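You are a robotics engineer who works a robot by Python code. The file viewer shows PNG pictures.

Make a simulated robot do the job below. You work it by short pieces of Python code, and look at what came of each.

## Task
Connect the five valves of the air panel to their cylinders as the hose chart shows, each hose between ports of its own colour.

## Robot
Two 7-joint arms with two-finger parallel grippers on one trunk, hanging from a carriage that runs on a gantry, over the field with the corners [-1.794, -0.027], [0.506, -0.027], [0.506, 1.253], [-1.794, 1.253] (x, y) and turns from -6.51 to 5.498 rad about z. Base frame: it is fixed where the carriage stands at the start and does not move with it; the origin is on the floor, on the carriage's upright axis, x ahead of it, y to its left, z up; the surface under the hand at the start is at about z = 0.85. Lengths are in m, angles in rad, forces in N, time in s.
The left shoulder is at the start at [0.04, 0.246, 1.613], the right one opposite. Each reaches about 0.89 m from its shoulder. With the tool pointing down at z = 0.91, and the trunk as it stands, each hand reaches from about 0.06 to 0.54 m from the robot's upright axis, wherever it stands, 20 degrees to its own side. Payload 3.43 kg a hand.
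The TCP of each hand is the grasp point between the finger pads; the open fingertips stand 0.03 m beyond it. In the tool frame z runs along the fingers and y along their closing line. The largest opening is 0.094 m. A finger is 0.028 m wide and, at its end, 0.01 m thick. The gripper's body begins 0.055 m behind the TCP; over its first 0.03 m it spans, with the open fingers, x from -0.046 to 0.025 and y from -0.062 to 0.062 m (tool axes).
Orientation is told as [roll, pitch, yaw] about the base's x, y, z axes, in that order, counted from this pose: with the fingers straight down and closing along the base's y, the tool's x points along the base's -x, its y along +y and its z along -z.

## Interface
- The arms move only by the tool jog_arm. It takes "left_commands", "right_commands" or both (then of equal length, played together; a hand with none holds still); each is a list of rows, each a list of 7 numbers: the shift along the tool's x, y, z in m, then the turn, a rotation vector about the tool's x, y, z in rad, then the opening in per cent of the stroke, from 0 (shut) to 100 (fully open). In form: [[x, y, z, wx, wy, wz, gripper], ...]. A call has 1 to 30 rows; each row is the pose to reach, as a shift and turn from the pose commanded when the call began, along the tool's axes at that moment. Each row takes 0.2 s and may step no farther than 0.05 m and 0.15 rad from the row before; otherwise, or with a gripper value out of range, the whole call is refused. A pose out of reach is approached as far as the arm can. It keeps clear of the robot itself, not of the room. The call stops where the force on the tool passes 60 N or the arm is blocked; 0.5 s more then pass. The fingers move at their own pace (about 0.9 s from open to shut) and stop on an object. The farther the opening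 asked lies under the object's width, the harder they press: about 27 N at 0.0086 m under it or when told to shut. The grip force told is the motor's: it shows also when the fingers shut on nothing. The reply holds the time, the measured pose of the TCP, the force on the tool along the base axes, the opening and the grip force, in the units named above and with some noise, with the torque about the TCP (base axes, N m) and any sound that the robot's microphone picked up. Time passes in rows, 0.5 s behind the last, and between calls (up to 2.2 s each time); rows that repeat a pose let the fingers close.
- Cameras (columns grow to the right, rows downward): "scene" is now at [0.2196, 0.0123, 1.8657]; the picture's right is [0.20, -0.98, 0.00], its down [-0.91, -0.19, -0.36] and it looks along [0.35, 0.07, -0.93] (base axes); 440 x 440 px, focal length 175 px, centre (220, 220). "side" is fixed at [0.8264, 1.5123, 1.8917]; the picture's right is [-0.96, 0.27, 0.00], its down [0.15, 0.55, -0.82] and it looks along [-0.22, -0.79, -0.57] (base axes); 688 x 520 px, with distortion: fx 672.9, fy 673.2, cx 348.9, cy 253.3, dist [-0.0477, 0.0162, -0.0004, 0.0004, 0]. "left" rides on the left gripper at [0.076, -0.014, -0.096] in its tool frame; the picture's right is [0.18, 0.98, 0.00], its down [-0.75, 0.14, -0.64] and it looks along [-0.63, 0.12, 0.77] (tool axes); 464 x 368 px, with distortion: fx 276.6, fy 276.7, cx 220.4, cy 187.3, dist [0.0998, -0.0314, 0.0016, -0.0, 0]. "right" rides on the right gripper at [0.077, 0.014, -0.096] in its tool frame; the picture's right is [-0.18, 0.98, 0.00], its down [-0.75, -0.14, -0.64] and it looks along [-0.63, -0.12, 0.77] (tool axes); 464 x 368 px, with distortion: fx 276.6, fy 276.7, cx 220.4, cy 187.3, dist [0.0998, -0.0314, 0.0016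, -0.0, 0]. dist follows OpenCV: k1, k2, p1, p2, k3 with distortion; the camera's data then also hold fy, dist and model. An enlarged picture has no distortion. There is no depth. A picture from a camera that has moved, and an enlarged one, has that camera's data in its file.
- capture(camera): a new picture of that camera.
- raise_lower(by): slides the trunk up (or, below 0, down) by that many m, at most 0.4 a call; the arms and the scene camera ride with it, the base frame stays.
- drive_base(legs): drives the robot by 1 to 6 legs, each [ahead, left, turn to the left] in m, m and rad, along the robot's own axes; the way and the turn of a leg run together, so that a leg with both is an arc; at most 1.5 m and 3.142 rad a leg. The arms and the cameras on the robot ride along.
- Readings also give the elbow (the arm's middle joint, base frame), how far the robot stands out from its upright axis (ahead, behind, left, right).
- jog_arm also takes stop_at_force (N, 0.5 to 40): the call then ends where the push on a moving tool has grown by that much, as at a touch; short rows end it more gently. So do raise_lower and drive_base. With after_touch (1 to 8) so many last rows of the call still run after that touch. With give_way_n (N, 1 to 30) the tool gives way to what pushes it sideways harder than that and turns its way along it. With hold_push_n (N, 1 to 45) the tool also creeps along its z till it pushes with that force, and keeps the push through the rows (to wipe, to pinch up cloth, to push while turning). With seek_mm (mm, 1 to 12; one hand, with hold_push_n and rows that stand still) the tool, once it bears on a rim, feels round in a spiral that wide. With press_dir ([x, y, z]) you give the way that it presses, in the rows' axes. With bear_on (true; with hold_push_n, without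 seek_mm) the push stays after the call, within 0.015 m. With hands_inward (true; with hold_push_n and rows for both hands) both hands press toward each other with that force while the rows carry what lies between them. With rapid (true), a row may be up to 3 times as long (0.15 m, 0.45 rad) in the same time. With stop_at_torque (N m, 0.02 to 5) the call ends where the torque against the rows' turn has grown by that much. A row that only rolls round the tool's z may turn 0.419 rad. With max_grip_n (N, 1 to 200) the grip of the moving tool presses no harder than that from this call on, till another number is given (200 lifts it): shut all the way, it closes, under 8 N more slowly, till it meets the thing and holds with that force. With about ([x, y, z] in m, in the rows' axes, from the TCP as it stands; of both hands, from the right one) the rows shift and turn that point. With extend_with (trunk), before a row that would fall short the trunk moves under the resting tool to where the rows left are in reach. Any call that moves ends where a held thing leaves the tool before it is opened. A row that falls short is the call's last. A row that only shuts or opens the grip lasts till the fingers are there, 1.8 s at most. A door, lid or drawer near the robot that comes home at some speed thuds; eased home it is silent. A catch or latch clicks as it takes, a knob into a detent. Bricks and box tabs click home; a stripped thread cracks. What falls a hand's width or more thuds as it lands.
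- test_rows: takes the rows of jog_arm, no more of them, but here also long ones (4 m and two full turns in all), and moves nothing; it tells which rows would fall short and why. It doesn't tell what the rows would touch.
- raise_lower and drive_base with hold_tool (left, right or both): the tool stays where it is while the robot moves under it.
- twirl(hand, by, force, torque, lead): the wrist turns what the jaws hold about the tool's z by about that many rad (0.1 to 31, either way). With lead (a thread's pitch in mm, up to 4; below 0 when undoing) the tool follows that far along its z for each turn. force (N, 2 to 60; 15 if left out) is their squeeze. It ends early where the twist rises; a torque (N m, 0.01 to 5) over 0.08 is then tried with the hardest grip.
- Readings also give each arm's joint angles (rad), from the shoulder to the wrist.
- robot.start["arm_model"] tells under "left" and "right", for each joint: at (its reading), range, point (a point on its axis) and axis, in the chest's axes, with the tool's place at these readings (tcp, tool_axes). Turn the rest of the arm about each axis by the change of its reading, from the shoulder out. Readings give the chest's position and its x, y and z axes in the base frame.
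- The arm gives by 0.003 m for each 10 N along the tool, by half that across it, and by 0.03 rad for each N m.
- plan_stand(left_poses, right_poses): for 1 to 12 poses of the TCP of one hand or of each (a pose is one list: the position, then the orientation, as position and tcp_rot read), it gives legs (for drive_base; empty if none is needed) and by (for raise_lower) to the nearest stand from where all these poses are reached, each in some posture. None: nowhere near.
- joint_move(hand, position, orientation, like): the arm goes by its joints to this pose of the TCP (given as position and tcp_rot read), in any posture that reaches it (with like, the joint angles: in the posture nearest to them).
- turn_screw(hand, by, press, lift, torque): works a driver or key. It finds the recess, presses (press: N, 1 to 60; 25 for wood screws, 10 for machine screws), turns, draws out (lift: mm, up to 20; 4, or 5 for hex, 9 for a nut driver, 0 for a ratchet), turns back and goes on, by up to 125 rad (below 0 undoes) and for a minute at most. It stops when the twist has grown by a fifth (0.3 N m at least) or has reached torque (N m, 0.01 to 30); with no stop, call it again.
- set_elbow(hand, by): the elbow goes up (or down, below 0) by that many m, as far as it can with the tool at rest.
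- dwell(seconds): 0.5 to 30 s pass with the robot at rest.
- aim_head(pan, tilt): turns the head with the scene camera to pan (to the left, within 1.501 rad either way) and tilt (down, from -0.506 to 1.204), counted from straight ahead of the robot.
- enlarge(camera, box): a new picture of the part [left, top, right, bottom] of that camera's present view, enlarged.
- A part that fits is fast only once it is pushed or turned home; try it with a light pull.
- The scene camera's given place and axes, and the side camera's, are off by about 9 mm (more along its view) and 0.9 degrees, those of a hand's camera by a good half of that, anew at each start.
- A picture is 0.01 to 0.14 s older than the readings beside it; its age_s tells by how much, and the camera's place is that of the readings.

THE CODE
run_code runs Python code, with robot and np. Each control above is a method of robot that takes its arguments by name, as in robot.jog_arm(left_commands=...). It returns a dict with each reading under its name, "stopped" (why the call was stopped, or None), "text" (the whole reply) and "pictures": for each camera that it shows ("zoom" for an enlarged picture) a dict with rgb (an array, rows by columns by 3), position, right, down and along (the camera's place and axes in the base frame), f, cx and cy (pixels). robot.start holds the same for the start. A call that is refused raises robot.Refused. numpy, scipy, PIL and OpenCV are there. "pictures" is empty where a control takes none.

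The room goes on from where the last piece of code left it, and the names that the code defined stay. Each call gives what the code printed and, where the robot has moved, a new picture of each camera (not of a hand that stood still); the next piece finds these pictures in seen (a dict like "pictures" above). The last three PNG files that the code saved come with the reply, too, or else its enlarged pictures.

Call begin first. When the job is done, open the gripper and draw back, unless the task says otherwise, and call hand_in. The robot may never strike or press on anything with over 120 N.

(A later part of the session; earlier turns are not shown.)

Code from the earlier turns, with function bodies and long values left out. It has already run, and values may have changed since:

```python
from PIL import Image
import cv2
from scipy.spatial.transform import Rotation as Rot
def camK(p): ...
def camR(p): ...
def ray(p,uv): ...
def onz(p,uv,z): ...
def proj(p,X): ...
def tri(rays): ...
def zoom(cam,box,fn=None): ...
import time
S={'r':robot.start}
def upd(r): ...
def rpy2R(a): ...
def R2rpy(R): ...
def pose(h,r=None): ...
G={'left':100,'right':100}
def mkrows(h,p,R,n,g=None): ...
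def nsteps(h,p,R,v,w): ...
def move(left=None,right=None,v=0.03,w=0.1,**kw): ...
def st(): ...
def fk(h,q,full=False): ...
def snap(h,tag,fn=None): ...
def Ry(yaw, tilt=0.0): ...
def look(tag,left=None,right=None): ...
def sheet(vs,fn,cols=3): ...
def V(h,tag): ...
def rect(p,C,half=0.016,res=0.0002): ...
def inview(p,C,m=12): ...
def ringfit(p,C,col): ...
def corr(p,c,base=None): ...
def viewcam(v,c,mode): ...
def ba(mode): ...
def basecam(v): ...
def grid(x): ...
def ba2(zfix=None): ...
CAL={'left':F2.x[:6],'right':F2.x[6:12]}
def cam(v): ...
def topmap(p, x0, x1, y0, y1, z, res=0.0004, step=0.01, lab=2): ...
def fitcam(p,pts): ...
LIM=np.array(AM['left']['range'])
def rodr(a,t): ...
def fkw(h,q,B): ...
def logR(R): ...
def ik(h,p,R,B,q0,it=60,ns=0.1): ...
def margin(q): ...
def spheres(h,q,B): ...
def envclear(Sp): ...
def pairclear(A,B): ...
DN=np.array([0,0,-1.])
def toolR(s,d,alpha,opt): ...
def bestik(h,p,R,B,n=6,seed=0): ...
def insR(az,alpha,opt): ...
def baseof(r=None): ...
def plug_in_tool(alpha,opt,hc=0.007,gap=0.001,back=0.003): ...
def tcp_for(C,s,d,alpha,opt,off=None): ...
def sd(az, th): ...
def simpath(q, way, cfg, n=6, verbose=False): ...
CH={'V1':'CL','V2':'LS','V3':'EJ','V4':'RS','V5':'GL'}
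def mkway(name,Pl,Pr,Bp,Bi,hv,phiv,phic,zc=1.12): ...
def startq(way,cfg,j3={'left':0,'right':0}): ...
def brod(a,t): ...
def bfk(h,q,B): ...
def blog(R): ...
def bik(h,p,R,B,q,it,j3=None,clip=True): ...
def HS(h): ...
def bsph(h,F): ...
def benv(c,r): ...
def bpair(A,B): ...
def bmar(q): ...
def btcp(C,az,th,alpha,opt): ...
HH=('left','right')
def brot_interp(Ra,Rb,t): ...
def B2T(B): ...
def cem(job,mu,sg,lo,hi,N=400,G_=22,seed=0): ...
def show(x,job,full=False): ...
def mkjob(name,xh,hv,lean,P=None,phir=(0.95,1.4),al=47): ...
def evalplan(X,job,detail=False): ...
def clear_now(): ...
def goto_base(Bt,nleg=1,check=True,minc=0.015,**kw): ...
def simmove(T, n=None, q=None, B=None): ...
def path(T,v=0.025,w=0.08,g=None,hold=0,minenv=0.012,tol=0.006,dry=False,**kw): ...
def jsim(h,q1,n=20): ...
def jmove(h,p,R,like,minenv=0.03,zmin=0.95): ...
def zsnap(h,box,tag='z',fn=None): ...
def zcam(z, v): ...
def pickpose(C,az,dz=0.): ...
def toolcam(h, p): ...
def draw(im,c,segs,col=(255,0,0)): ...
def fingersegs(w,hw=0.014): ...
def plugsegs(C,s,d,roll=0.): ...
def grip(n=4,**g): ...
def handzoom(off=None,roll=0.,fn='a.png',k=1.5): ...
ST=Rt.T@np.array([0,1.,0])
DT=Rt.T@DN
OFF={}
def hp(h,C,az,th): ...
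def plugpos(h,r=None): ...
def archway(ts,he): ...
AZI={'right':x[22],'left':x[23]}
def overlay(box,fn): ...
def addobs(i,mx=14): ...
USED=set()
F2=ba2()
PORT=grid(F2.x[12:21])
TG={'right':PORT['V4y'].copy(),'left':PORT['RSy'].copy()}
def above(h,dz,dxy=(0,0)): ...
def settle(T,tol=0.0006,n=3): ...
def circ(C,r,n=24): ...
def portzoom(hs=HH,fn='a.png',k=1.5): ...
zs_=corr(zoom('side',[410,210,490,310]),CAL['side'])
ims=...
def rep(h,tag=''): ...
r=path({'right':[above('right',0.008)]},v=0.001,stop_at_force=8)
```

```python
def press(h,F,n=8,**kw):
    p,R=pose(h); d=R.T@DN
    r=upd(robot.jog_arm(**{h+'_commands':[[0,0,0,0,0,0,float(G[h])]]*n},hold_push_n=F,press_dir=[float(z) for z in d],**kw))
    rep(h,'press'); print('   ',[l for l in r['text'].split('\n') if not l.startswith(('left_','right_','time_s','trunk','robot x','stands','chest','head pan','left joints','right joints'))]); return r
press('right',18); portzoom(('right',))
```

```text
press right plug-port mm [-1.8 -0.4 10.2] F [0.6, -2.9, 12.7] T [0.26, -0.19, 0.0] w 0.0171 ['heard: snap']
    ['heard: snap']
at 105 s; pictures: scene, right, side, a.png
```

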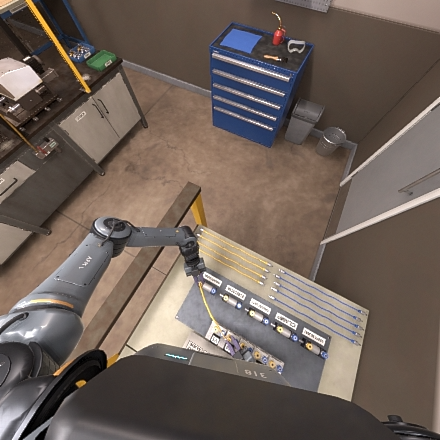

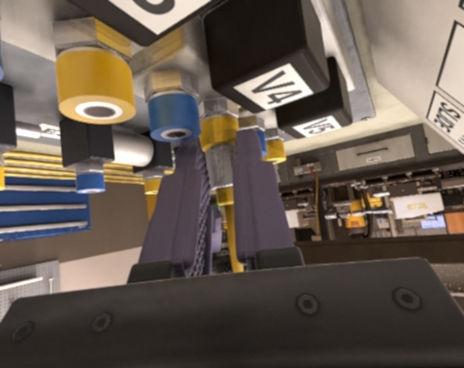

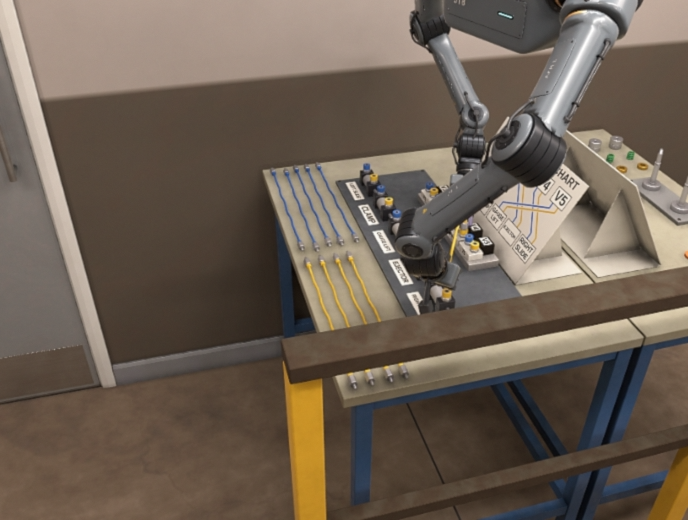

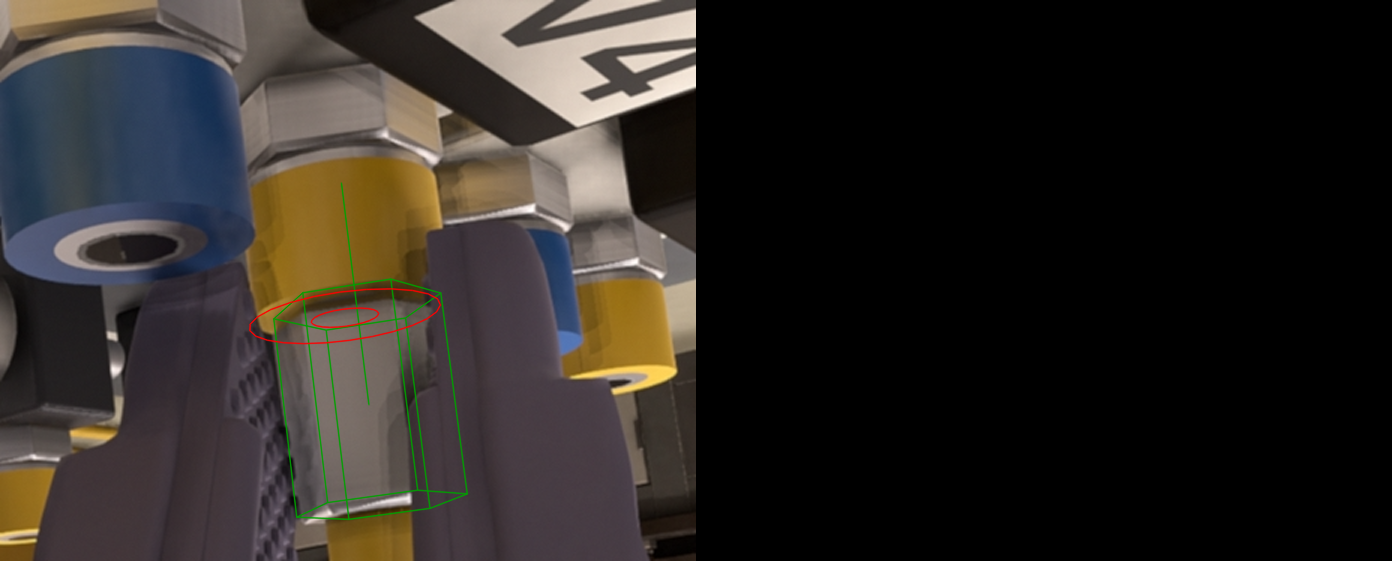

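```python
def rel(h,d,n=1,hold=0,**kw):
    p,R=pose(h); t=R.T@np.array(d,float)
    rows=[[*map(float,t*(i+1)/n),0,0,0,float(G[h])] for i in range(n)]; rows+=[rows[-1]]*hold
    return upd(robot.jog_arm(**{h+'_commands':rows},**kw))
upd(robot.dwell(seconds=0.5)); rep('right','rest')
for k in range(4):
    r=rel('right',[0,0,0.0012],1,2); rep('right','pull')
    if r['right_contact_force'][2]<-5: break
portzoom(('right',))
```

```text
rest right plug-port mm [-1.8 -0.4 10.2] F [0.8, -2.7, 13.1] T [0.23, -0.17, -0.03] w 0.0171 []
pull right plug-port mm [-1.7 -0.4 10.2] F [-0.5, -1.9, 11.1] T [0.26, -0.19, -0.04] w 0.0171 []
pull right plug-port mm [-1.7 -0.4 10.2] F [-0.9, -1.3, 4.8] T [0.19, -0.07, -0.03] w 0.0171 []
pull right plug-port mm [-1.7 -0.3 10.3] F [-1.6, -1.4, 3.5] T [0.15, -0.09, 0.0] w 0.0171 []
pull right plug-port mm [-1.7 -0.3 10.3] F [-1.6, -0.9, 0.3] T [0.11, -0.03, 0.03] w 0.0171 []
at 109 s; pictures: scene, side, a.png
```

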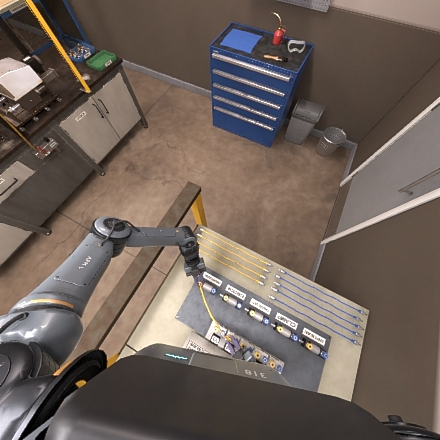

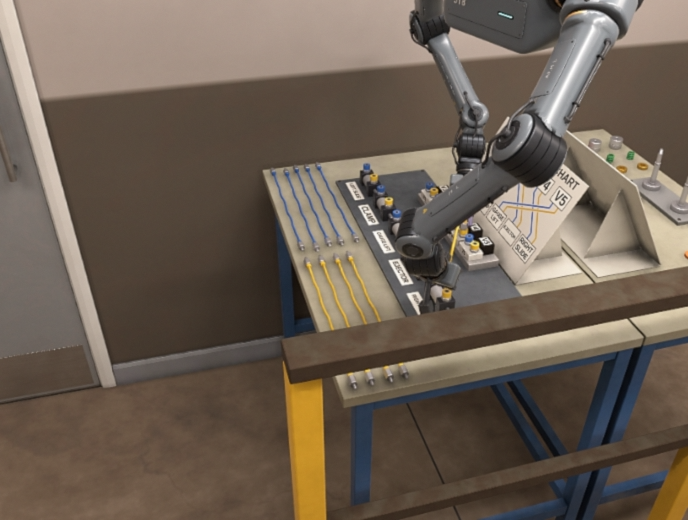

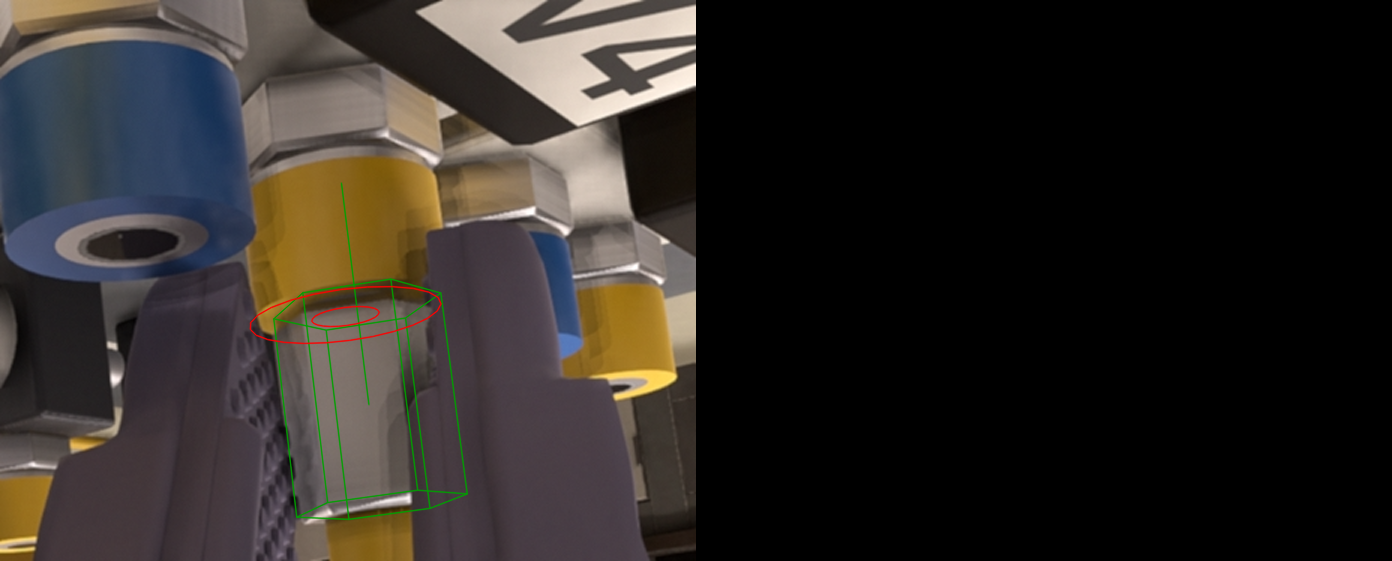

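```python
r=rel('right',[0,0,0.0022],1,3); rep('right','pull')
r=rel('right',[0,0,-0.0022],1,2); rep('right','relax')
r=path({'left':[above('left',0.008)]},v=0.001,stop_at_force=7); rep('left')
portzoom()
```

```text
pull right plug-port mm [ 0.6 -0.1 10.1] F [-1.5, -0.9, -8.3] T [-0.13, 0.13, 0.02] w 0.0171 []
relax right plug-port mm [ 0.7 -0.1 10.2] F [-2.3, -3.4, -1.5] T [-0.1, 0.04, 0.02] w 0.0171 []
STOPPED: stopped in row 19 (left hand): the force on the tool changed by as much as was asked; the commanded pose now lies on the row's line, as far along as the tool got
 left plug-port mm [ 0.6 -0.6 15.4] F [0.2, 0.0, -2.9] T [0.06, -0.02, -0.03] w 0.017 []
at 115 s; pictures: scene, left, side, a.png
```

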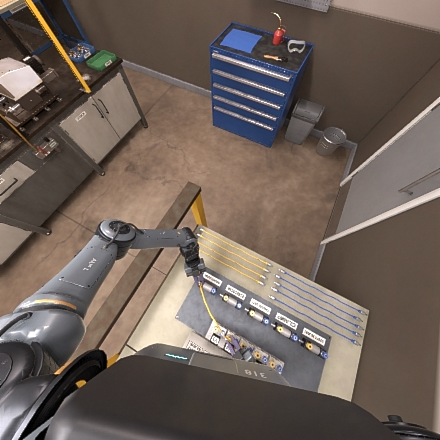

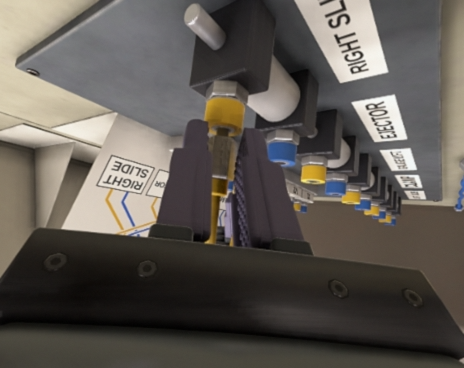

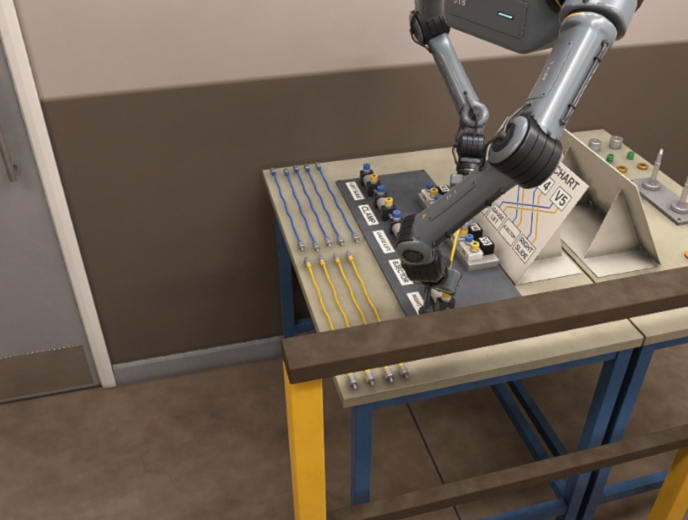

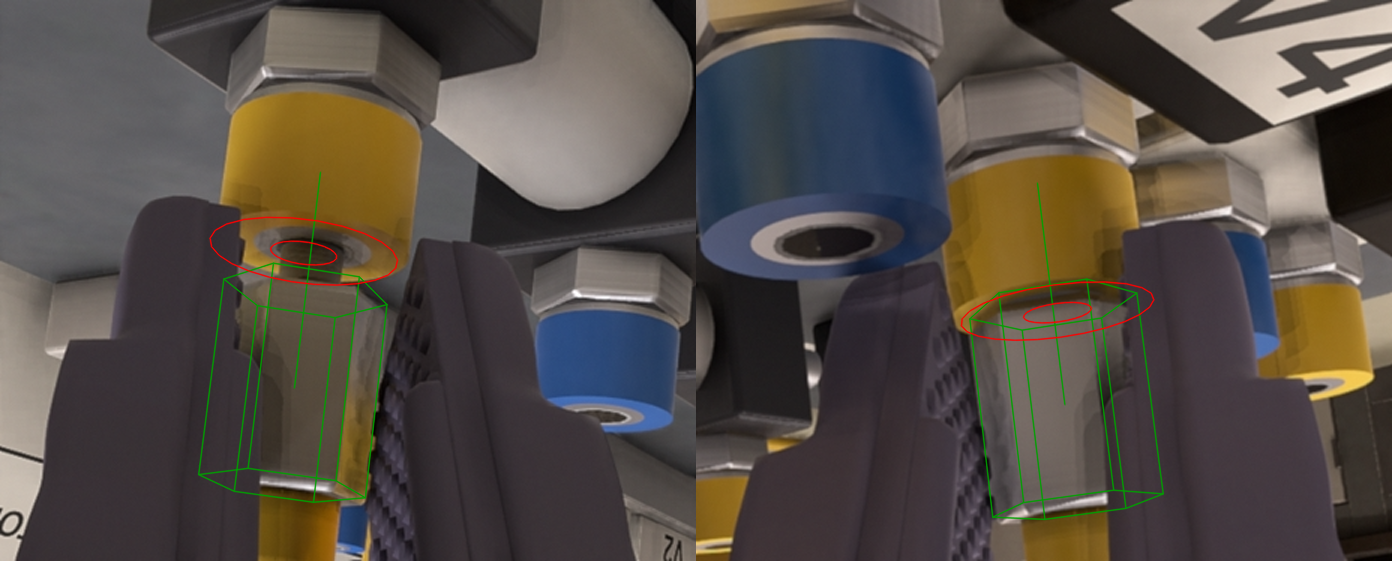

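```python
def pulltest(h):
    z0=plugpos(h)[2]; F=S['r'][h+'_contact_force'][2]; tot=0
    for k in range(5):
        d=float(np.clip((F+6)*0.00027,0.0008,0.005)); r=rel(h,[0,0,d],2,2); F=r[h+'_contact_force'][2]; tot+=d
        if F<-4 or plugpos(h)[2]-z0>0.003: break
    rep(h,'pull'); ok=F<-4 and plugpos(h)[2]-z0<0.002
    if ok: rel(h,[0,0,F*0.0003],1,2); rep(h,'relax')
    return ok
press('left',18); print('holds',pulltest('left')); portzoom()
```

```text
press left plug-port mm [-0.6 -0.4 11.1] F [-1.0, 2.3, 15.7] T [-0.23, 0.28, -0.08] w 0.017 ['heard: snap']
    ['heard: snap']
pull left plug-port mm [-0.9 -0.5 11.2] F [0.6, -0.3, -4.8] T [0.03, -0.04, 0.03] w 0.017 []
relax left plug-port mm [-0.9 -0.6 11.3] F [0.7, 1.2, -0.5] T [0.04, -0.02, 0.0] w 0.017 []
holds True
at 119 s; pictures: scene, left, side, a.png
```

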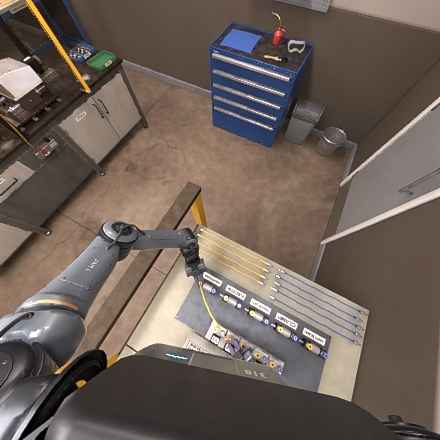

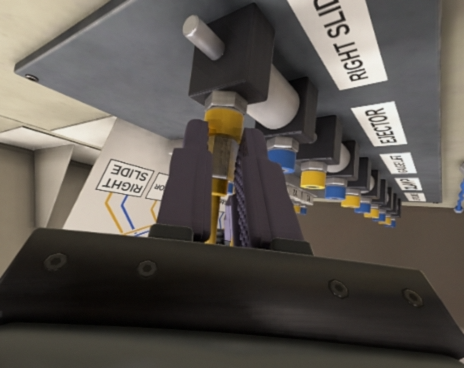

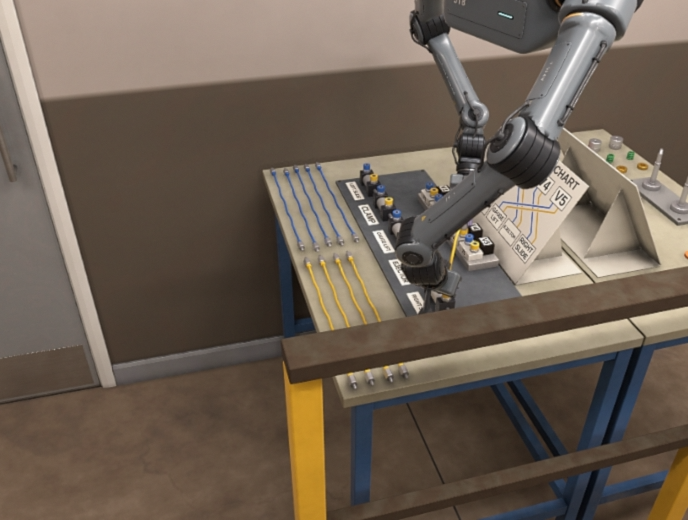

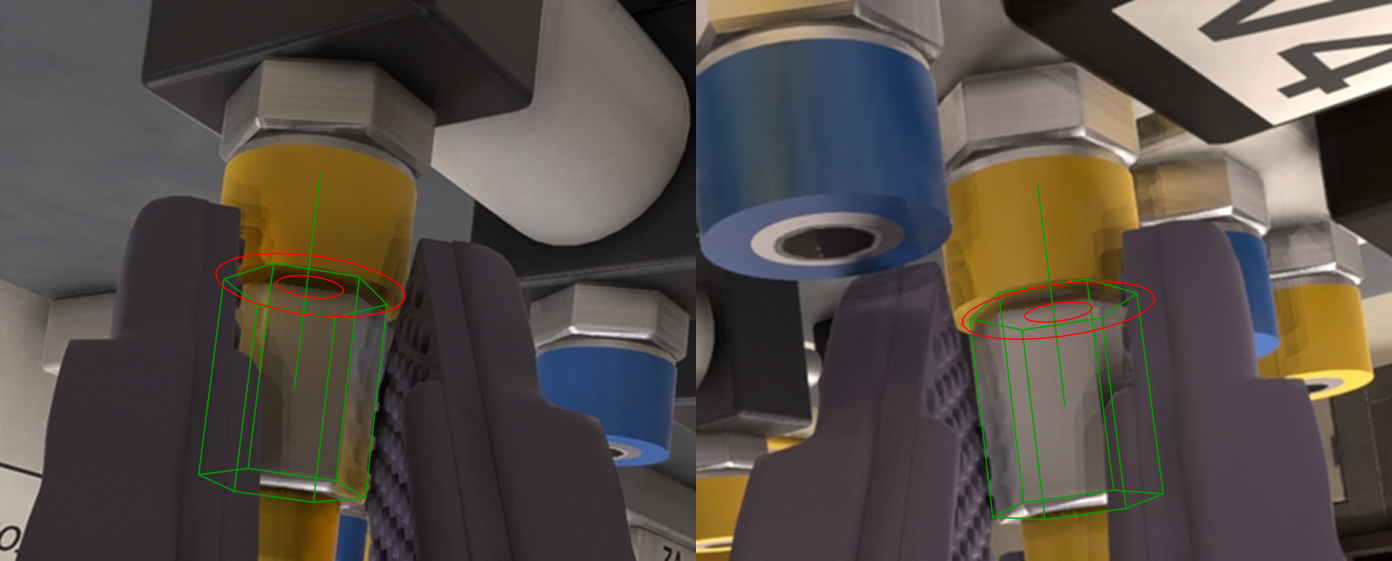

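```python
def release(up=0.10):
    grip(3,left=28,right=28)
    T={}
    for h in HH:
        p,R=pose(h); p1=p-0.04*R[:,2]; T[h]=[(p1,R),(p1+[0,0,up],R)]
    path({h:T[h][:1] for h in HH},v=0.008)
    for h in HH: rep(h,'out')
    path({h:T[h][1:] for h in HH},v=0.02)
release(); USED|={'V4y','RSy'}; DONE=['V4y']; st(); print(clear_now())
zoom('side',[380,140,540,320],'a.png'); zoom('scene',[170,250,300,380],'b.png');
```

```text
out left plug-port mm [18.9 18.1 38.9] F [-0.1, 0.3, 0.0] T [0.02, 0.01, 0.02] w 0.0262 []
out right plug-port mm [ -9.8 -24.   40.6] F [0.1, -0.4, -0.4] T [0.02, 0.03, -0.02] w 0.0257 []
left p [0.3166, 0.4208, 1.0826] rpy [-0.002, -0.749, -2.353] F [-1.1, -0.4, -0.1] w 0.0262 gf 0.1 q [1.091, 0.569, -1.95, 1.574, -1.031, 0.34, -0.147]
right p [0.1158, 0.1016, 1.0806] rpy [0.007, -0.75, 1.131] F [0.0, -0.1, -0.4] w 0.0257 gf 0.1 q [-0.81, 0.85, -1.211, 1.991, 0.686, -0.056, -0.099]
base [0.1145, 0.2198, 0.313] chest [0.1126, 0.2181, 1.6121] t 124.3
({'left': 0.041, 'right': 0.093}, 0.369)
at 124 s; pictures: scene, right, left, side, a.png, b.png
```

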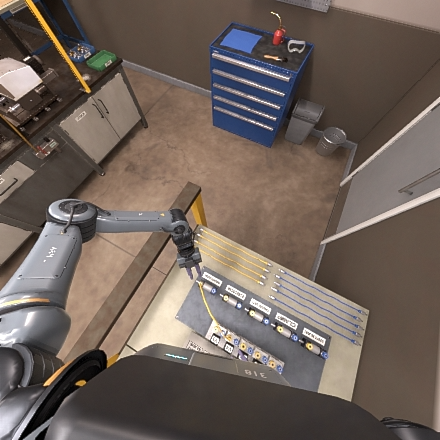

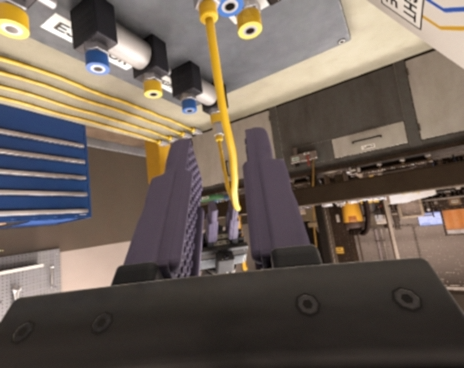

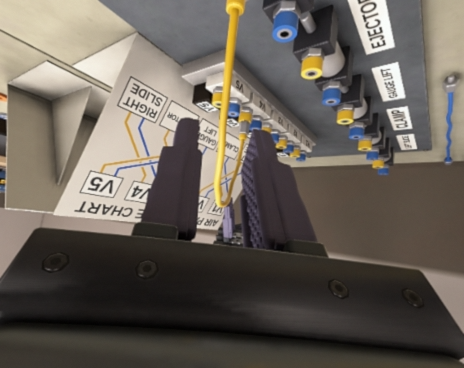

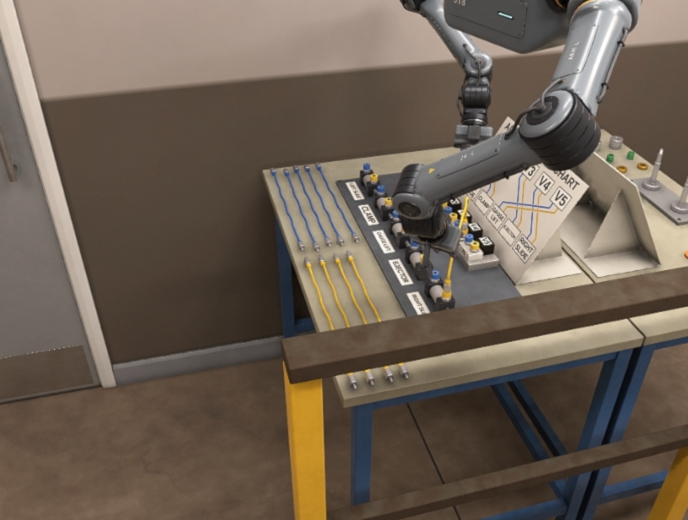

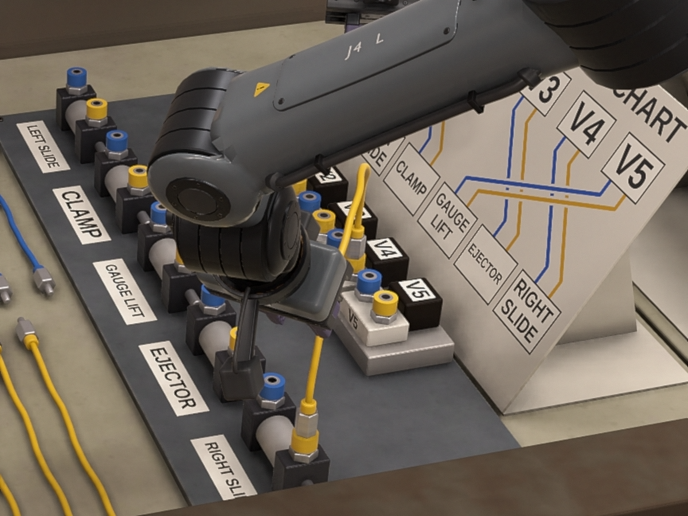

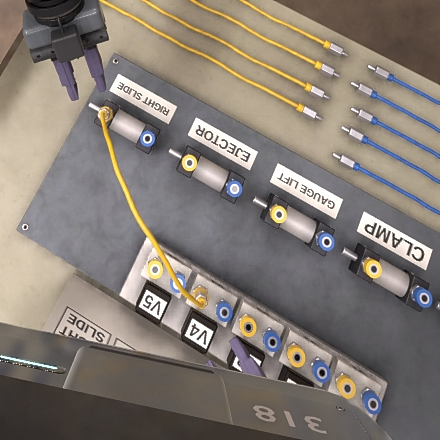

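```python
def arch(a,b,n=24,Lh=0.402):
    a=np.array(a,float);b=np.array(b,float); t=np.linspace(0,1,200)[:,None]; up=np.array([0,0,1.])
    for hh in np.arange(0.05,0.3,0.002):
        P=(1-t)**3*a+3*(1-t)**2*t*(a+hh*up)+3*(1-t)*t*t*(b+hh*up)+t**3*b; s=np.r_[0,np.cumsum(np.linalg.norm(np.diff(P,axis=0),axis=1))]
        if s[-1]>Lh: break
    return np.stack([np.interp(np.linspace(0,s[-1],n),s,P[:,k]) for k in range(3)],1)
def hosepts(name):
    a=PORT[name];b=PORT[CH[name[:2]]+name[2]]
    return np.vstack([arch(a+[0,0,0.032],b+[0,0,0.032],20),a+[0,0,0.012],b+[0,0,0.012]])
HP=np.zeros((0,3))
def sethoses(names):
    global HP
    HP=np.vstack([hosepts(n) for n in names]) if names else np.zeros((0,3))
benv0=benv if 'benv0' not in globals() else benv0
def bhose(c,r):
    if len(HP)==0: return np.full(len(c),9.)
    cc_=c[:,4:].astype(np.float32); H=HP.astype(np.float32)
    d2=(cc_**2).sum(-1)[...,None]+(H**2).sum(-1)-2*cc_@H.T
    return (np.sqrt(np.maximum(d2.min(-1),0))-r[4:]).min(1)-0.004
def benv(c,r): return np.minimum(benv0(c,r),bhose(c,r)+0.025)
def HS(h):
    sy=-0.014 if h=='left' else 0.014
    return np.array([(0,0,-0.135,0.04),(0,0.018,-0.095,0.03),(0,-0.018,-0.095,0.03),(-0.03,0,-0.075,0.018),(-0.03,0,-0.105,0.018),(0,0.03,-0.068,0.022),(0,-0.03,-0.068,0.022),(0.083,sy,-0.105,0.02),(0.055,sy,-0.125,0.015),(0,0,-0.025,0.025),(0.004,0,0.02,0.018)])
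sethoses(DONE)
z=zoom('side',[380,140,540,320]); im=z['rgb'].copy(); draw(im,corr(z,CAL['side']),list(zip(HP[:19],HP[1:20]))); Image.fromarray(im).save('a.png'); print(HP[:,2].max())
def planjob(name,xh,hv,lean,zc=1.13,phir=(0.85,1.4),init=None,seeds=(0,),P=None,G_=26,hdp=None,azc=(-1,1)):
    job,mu,sg,lo,hi=mkjob(name,xh,hv,lean,P=P,phir=phir); job['zc']=zc; lo[23],hi[23]=azc
    if hdp is not None: mu[2]=hdp
    best=None
    for s in seeds:
        x=cem(job,mu if init is None else init,sg*(1 if init is None else 0.5),lo,hi,N=300,G_=G_,seed=s); log,m=evalplan(x[None],job,True); show(x,job)
        if best is None or m['sc']>best['m']['sc']: best=dict(x=x,job=job,log=log,m=m)
    return best
t0=time.time()
PA=planjob('V4b',0.398,'right',-1,zc=1.10,hdp=-0.9); print(time.time()-t0)
PB=planjob('V4b',0.398,'right',-1,zc=1.10,hdp=0.9); print(time.time()-t0)
```

```text
1.0721247654954784
V4b right ['B', 'B'] {'lim': 0.159, 'env': 0.014, 'pair': 0.041, 'body': 0.115, 'err': 0.001, 'rate': 0.269, 'sc': 0.237} Bp [ 0.38 -0.01 -1.22  1.61] Bi [ 0.03  0.19 -1.04  1.55] az [4.12 0.91] [0.15 0.08 0.04]
    pick [-0.23 -0.24 -0.67  0.78  0.47 -1.51 -0.04] [ 0.69  0.01 -2.4   0.89 -0.26 -1.11 -0.26] 0.014 0.041
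    ins [-0.4   1.23 -1.35  1.73  0.36  0.27  0.19] [ 0.37  0.53 -1.52  1.66 -0.65 -0.26  0.11] 0.024 0.236
17.86537265777588
V4b right ['B', 'B'] {'lim': 0.105, 'env': 0.014, 'pair': 0.041, 'body': 0.121, 'err': 0.001, 'rate': 0.336, 'sc': 0.164} Bp [ 0.4  -0.02  1.1   1.61] Bi [0.12 0.15 0.44 1.56] az [4.09 0.99] [0.02 0.13 0.07]
    pick [ 0.04 -0.3  -2.45  0.59 -0.35 -1.54  0.01] [-0.71  0.06 -0.82  0.79  0.29 -1.01  0.25] 0.014 0.041
    ins [ 0.78  0.45 -1.69  1.3  -1.11  0.18 -0.29] [-0.61  0.49 -1.4   1.6   0.98 -0.09  0.15] 0.019 0.236
34.01296091079712
at 124 s; pictures: a.png
```

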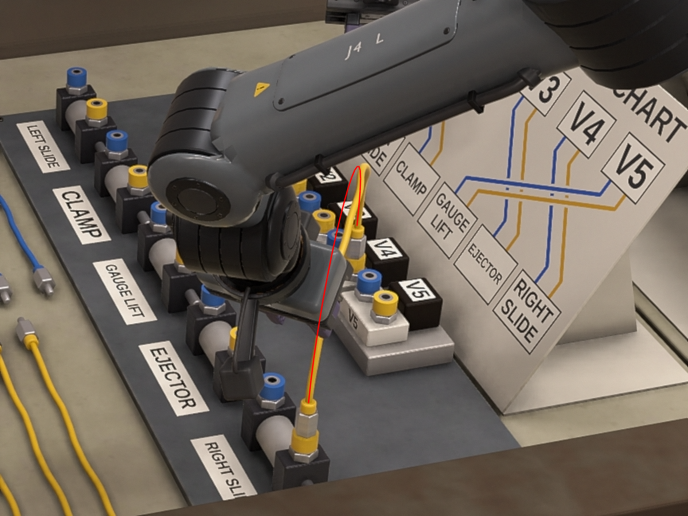

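```python
sheet([topmap(cam(V('right','pre1')),0.38,0.57,-0.03,0.14,0.858),topmap(cam(V('right','s8')),0.38,0.57,-0.5,-0.33,0.858),topmap(cam(V('left','pre1')),0.38,0.57,0.45,0.62,0.858),topmap(cam(V('right','s6')),0.38,0.57,-0.5,-0.33,0.858)],'a.png',2)
```

```text
at 124 s; pictures: a.png
```

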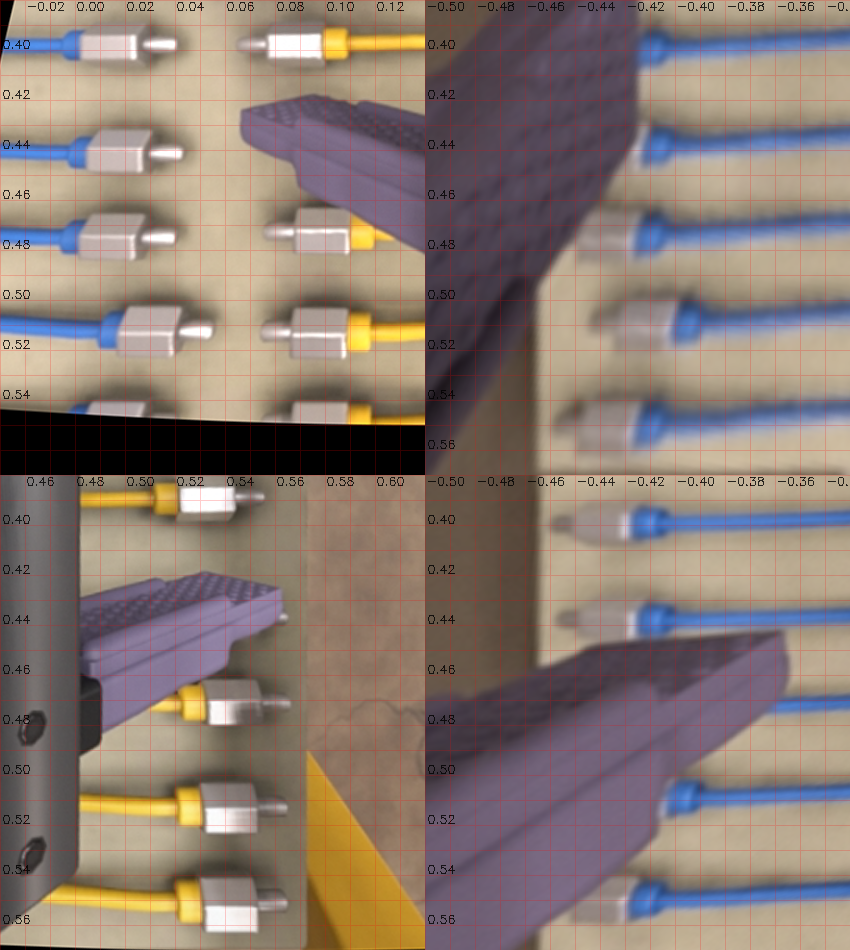

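```python
HOSE={'b':[((0.398,0.0135),(0.400,-0.431)),((0.441,0.017),(0.438,-0.428)),((0.474,0.015),(0.473,-0.429)),((0.513,0.030),(0.510,-0.414)),((0.549,0.016),(0.551,-0.429))],
      'y':[None,((0.436,0.542),(0.433,0.098)),((0.471,0.5425),(0.472,0.0985)),((0.513,0.5415),(0.513,0.0975)),((0.551,0.542),(0.549,0.098))]}
def hoseP(col,i): return [np.r_[e,0.858] for e in HOSE[col][i]]
def benv0(c,r):
    a=np.array([0.0525,0.845]);d=np.array([-0.1415,0.269]);l=np.linalg.norm(d);d=d/l
    xz=c[...,[0,2]]; t=np.clip((xz-a)@d,0,l); dd=xz-a-t[...,None]*d
    ch=np.sqrt((dd**2).sum(-1)+(c[...,1]-np.clip(c[...,1],-0.105,0.322))**2)-r
    ex=np.full(len(r),0.015); ex[-2:]=-0.01
    wl=c[...,1]+0.475-r-ex
    rl=np.linalg.norm(c-np.clip(c,[-2,0.605,0.9],[0.72,0.70,1.09]),axis=-1)-r-0.02
    bk=np.linalg.norm(c-np.clip(c,[-2,-0.5,0.],[-0.1,0.6,1.115]),axis=-1)-r
    return np.minimum(np.minimum(ch,bk),np.minimum(wl,rl)).min(1)
t0=time.time()
PA=planjob('V4b',0.398,'right',-1,zc=1.10,init=PA['x'],P=hoseP('b',0),G_=30); print(time.time()-t0)
a,b=hoseP('b',0)
PB=planjob('V4b',0.398,'left',-1,zc=1.10,P=(b,a),hdp=-2.2,G_=30); print(time.time()-t0)
```

```text
V4b right ['B', 'B'] {'lim': 0.154, 'env': 0.035, 'pair': 0.051, 'body': 0.108, 'err': 0.0, 'rate': 0.266, 'sc': 0.441} Bp [ 0.38 -0.   -1.26  1.61] Bi [ 0.08  0.08 -1.44  1.6 ] az [4.19 0.74] [0.15 0.08 0.04]
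    pick [-0.23 -0.25 -0.63  0.79  0.48 -1.52 -0.05] [ 0.7  -0.03 -2.41  0.81 -0.25 -1.04 -0.31] 0.035 0.051
    ins [-0.75  0.66 -1.42  1.01  0.91  0.51  0.35] [ 0.36  0.29 -1.78  1.43 -0.72 -0.26 -0.12] 0.035 0.236
19.10185170173645
V4b left ['B', 'B'] {'lim': 0.156, 'env': 0.034, 'pair': 0.05, 'body': 0.116, 'err': 0.0, 'rate': 0.271, 'sc': 0.446} Bp [ 0.42 -0.01 -1.87  1.61] Bi [0.38 0.16 3.4  1.54] az [4.11 0.75] [0.06 0.05 0.1 ]
    pick [ 0.7  -0.03 -2.41  0.82 -0.25 -1.04 -0.31] [-0.24 -0.24 -0.63  0.8   0.5  -1.51 -0.07] 0.035 0.051
    ins [ 0.75  0.3  -1.57  1.22 -1.08  0.13 -0.11] [-0.6   0.86 -1.29  1.82  0.86 -0.09  0.33] 0.034 0.236
37.49515628814697
at 124 s; pictures: none, as the robot has not moved
```

```python
def lift_to(z):
    T={h:[(np.r_[pose(h)[0][:2],z],pose(h)[1])] for h in HH}; print(simmove(T)); path(T,v=0.02)
PLAN=PA; x=PLAN['x']; log=PLAN['log']
lift_to(1.15)
goto_base(x[:4],3,minc=0.03); upd(robot.dwell(seconds=0.5))
for h in HH:
    p,R=log[12][2][h]; print(h,p,jsim(h,log[12][1][h]))
st()
```

```text
({'lim': 0.248, 'env': 0.045, 'pair': 0.32, 'err': 0.0}, {'left': array([ 1.19,  0.66, -1.89,  1.78, -1.1 ,  0.34, -0.03]), 'right': array([-0.9 ,  0.94, -1.25,  2.21,  0.78, -0.09, -0.24])})
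ride clearance 0.073
base [0.373, -0.0045, -1.264] want [ 0.377 -0.003 -1.261]
left [0.548  0.1825 1.1171] {'env': np.float64(0.087), 'pair': np.float64(0.099), 'zmin': np.float64(1.013)}
right [ 0.5494 -0.1111  1.1171] {'env': np.float64(0.067), 'pair': np.float64(-0.008), 'zmin': np.float64(1.055)}
left p [0.577, -0.2075, 1.1487] rpy [-0.003, -0.75, 2.347] F [-0.6, -0.1, -0.2] w 0.0262 gf 0.0 q [1.192, 0.658, -1.902, 1.78, -1.093, 0.346, -0.031]
right p [0.2577, -0.0037, 1.1518] rpy [0.007, -0.752, -0.448] F [-0.1, 0.5, -0.8] w 0.0257 gf 0.0 q [-0.909, 0.941, -1.243, 2.211, 0.775, -0.086, -0.234]
base [0.3731, -0.0046, -1.264] chest [0.3754, -0.0029, 1.6127] t 131.0
at 131 s; pictures: scene, right, left, side
```

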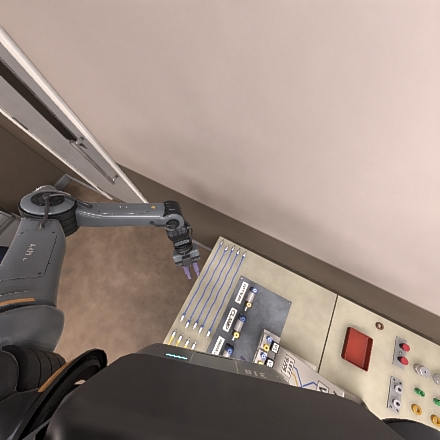

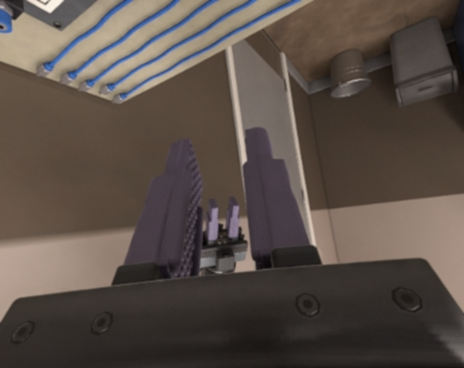

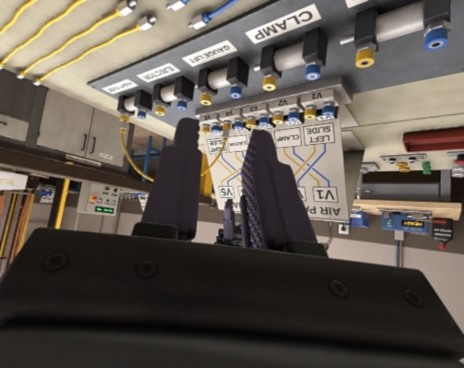

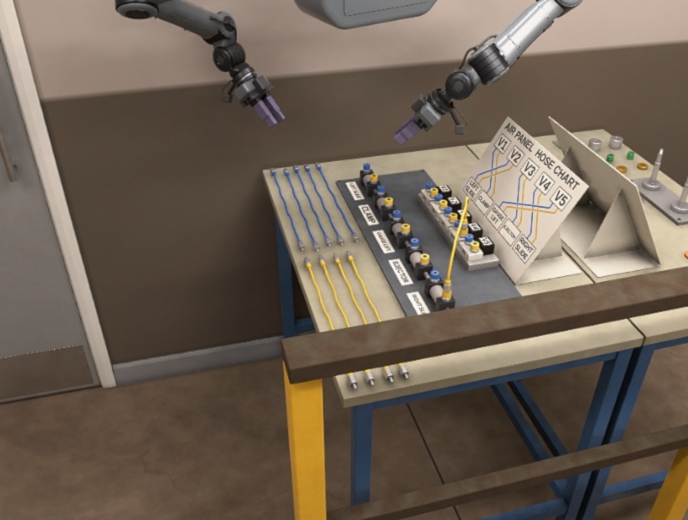

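```python
for h in ('left','right'):
    p,R=log[12][2][h]; jmove(h,p,R,log[12][1][h],zmin=0.97)
def revway(log):
    return {h:[(np.r_[log[i][2][h][0][:2],max(log[i][2][h][0][2],z)],log[i][2][h][1]) for i,z in ((11,0),(10,0),(9,0),(8,0),(7,0),(6,0),(5,0),(4,0),(3,0),(2,0),(1,0.912))] for h in HH}
T=revway(log); print(simmove(T))
def testway(T):
    a={}
    for h in T:
        p0,Ra=pose(h); a[h+'_commands']=[[float(z) for z in (*(Ra.T@(p-p0)),*Rot.from_matrix(Ra.T@R).as_rotvec(),G[h])] for p,R in T[h]]
    t=robot.test_rows(**a)['text']; print(t); return t
testway({h:T[h]+[log[0][2][h]] for h in HH});
```

```text
left [-0.98  0.83 -1.39  1.78  1.3   0.19  0.38] [0.] {'env': np.float64(0.087), 'pair': np.float64(0.102), 'zmin': np.float64(1.011)}
  got [-0.99, 0.831, -1.37, 1.784, 1.29, 0.195, 0.374] [ 0.0013 -0.0003  0.    ]
right [ 0.81 -0.06 -1.63  1.34 -1.31  0.02  0.05] [0.] {'env': np.float64(0.069), 'pair': np.float64(0.105), 'zmin': np.float64(1.053)}
  got [0.836, -0.059, -1.663, 1.349, -1.274, 0.047, 0.068] [-0.0006 -0.0004  0.0013]
({'lim': 0.162, 'env': 0.033, 'pair': 0.051, 'err': 0.0}, {'left': array([-0.29, -0.18, -0.71,  0.99,  0.55, -1.64, -0.07]), 'right': array([ 0.78,  0.03, -2.37,  1.  , -0.29, -1.12, -0.31])})
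left hand would fall short: row 11 (row 11: the arm would meet the robot's body; short by 0.005 m and 0.035 rad; another posture of the arm reaches the last pose; with extend_with the robot looks for a place from which the rows are in reach)
at 141 s; pictures: scene, right, left, side
```

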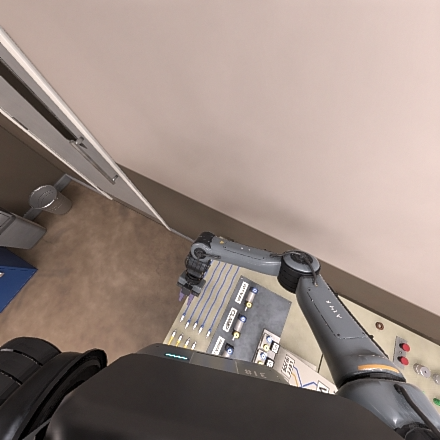

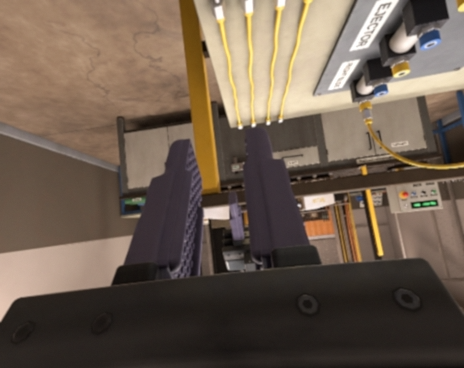

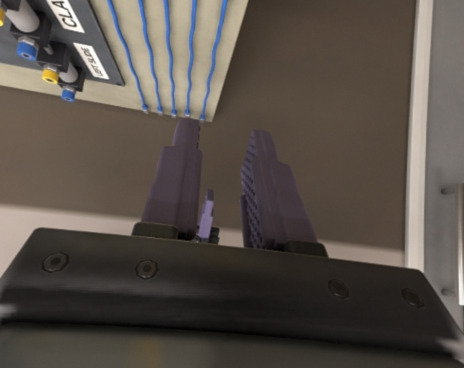

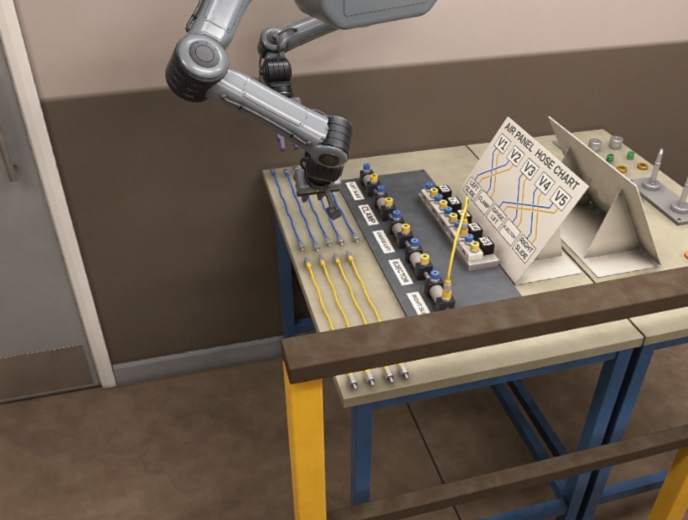

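```python
def revway(log,zl=0.897):
    W={h:[log[i][2][h] for i in (11,10,9,8,7,6,5,4,3,2)] for h in HH}
    for h in HH: W[h].append((np.r_[log[0][2][h][0][:2],zl],log[0][2][h][1]))
    return W
for zl in (0.905,0.897):
    T=revway(log,zl); testway({h:T[h]+[log[0][2][h]] for h in HH})
print([ (log[i][1]['left'].round(2)) for i in range(4)])
```

```text
left hand would fall short: row 11 (row 11: the arm would meet the robot's body; short by 0.006 m and 0.052 rad; another posture of the arm reaches the last pose; with extend_with the robot looks for a place from which the rows are in reach)
left hand would fall short: row 11 (row 11: the arm would meet the robot's body; short by 0.012 m and 0.07 rad; another posture of the arm reaches the last pose; with extend_with the robot looks for a place from which the rows are in reach)
[array([-0.23, -0.25, -0.63,  0.79,  0.48, -1.52, -0.05]), array([-0.29, -0.18, -0.73,  0.99,  0.56, -1.65, -0.07]), array([-0.43, -0.05, -0.84,  1.26,  0.64, -1.54, -0.06]), array([-0.52,  0.06, -0.94,  1.43,  0.71, -1.37, -0.03])]
at 141 s; pictures: scene, side
```

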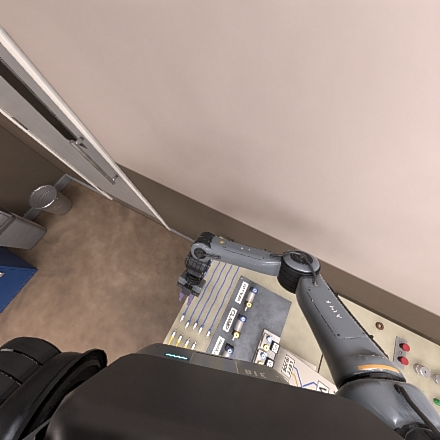

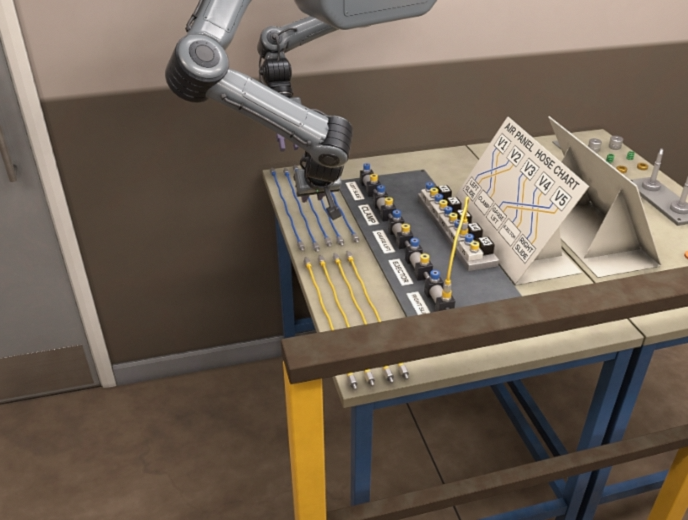

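```python
def bmar(q): return np.minimum(np.minimum(q-LIM[:,0],LIM[:,1]-q).min(1),(q[:,1]+0.16)*2)
t0=time.time()
xi=PA['x'].copy()
PA2=planjob('V4b',0.398,'right',-1,zc=1.10,init=xi,P=hoseP('b',0),G_=40); print(time.time()-t0)
xi[3]=1.53
PA3=planjob('V4b',0.398,'right',-1,zc=1.10,init=xi,P=hoseP('b',0),G_=40,seeds=(1,)); print(time.time()-t0)
```

```text
V4b right ['B', 'B'] {'lim': 0.106, 'env': 0.03, 'pair': 0.051, 'body': 0.104, 'err': 0.0, 'rate': 0.272, 'sc': 0.296} Bp [ 0.33 -0.02 -1.21  1.61] Bi [ 0.09  0.07 -1.24  1.61] az [4.16 0.81] [0.11 0.14 0.04]
    pick [-0.28 -0.11 -0.64  0.96  0.33 -1.59  0.02] [ 0.64 -0.11 -2.33  0.69 -0.28 -1.04 -0.33] 0.035 0.051
    ins [-0.64  0.84 -1.46  1.19  0.75  0.48  0.25] [ 0.17  0.41 -1.58  1.49 -0.6  -0.33 -0.19] 0.03 0.236
23.0450222492218
V4b right ['B', 'B'] {'lim': 0.106, 'env': 0.03, 'pair': 0.051, 'body': 0.105, 'err': 0.0, 'rate': 0.272, 'sc': 0.295} Bp [ 0.33 -0.02 -1.21  1.61] Bi [ 0.18  0.1  -1.72  1.57] az [4.19 0.81] [0.11 0.14 0.06]
    pick [-0.28 -0.11 -0.64  0.96  0.33 -1.59  0.02] [ 0.64 -0.11 -2.33  0.69 -0.28 -1.04 -0.33] 0.035 0.051
    ins [-0.88  0.25 -1.35  0.87  1.11  0.43  0.38] [ 0.37  0.47 -1.6   1.58 -1.08 -0.3  -0.32] 0.03 0.236
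47.019867181777954
at 141 s; pictures: none, as the robot has not moved
```

```python
PLAN=PA2; x=PLAN['x']; log=PLAN['log']
goto_base(x[:4],1,minc=0.03); upd(robot.dwell(seconds=0.5))
for h in ('left','right'):
    p,R=log[12][2][h]; jmove(h,p,R,log[12][1][h],zmin=0.97)
T=revway(log,0.905); print(simmove({h:T[h]+[log[0][2][h]] for h in HH})); testway({h:T[h]+[log[0][2][h]] for h in HH});
```

```text
ride clearance 0.042
base [0.3294, -0.0192, -1.21] want [ 0.328 -0.02  -1.211]
left [-1.03  0.85 -1.4   1.62  1.35  0.28  0.51] [0.] {'env': np.float64(0.203), 'pair': np.float64(0.236), 'zmin': np.float64(1.08)}
  got [-1.051, 0.845, -1.36, 1.621, 1.333, 0.3, 0.503] [-0.0002  0.0007 -0.0008]
right [ 0.63 -0.09 -1.52  1.38 -1.35 -0.2   0.1 ] [0.] {'env': np.float64(0.044), 'pair': np.float64(0.236), 'zmin': np.float64(1.081)}
  got [0.71, -0.087, -1.628, 1.408, -1.264, -0.112, 0.162] [0.0005 0.0009 0.001 ]
({'lim': 0.069, 'env': 0.021, 'pair': 0.052, 'err': 0.0}, {'left': array([-0.27, -0.11, -0.63,  0.94,  0.29, -1.58,  0.06]), 'right': array([ 0.64, -0.13, -2.36,  0.66, -0.31, -1.02, -0.29])})
every row is in reach
at 144 s; pictures: scene, right, left, side
```

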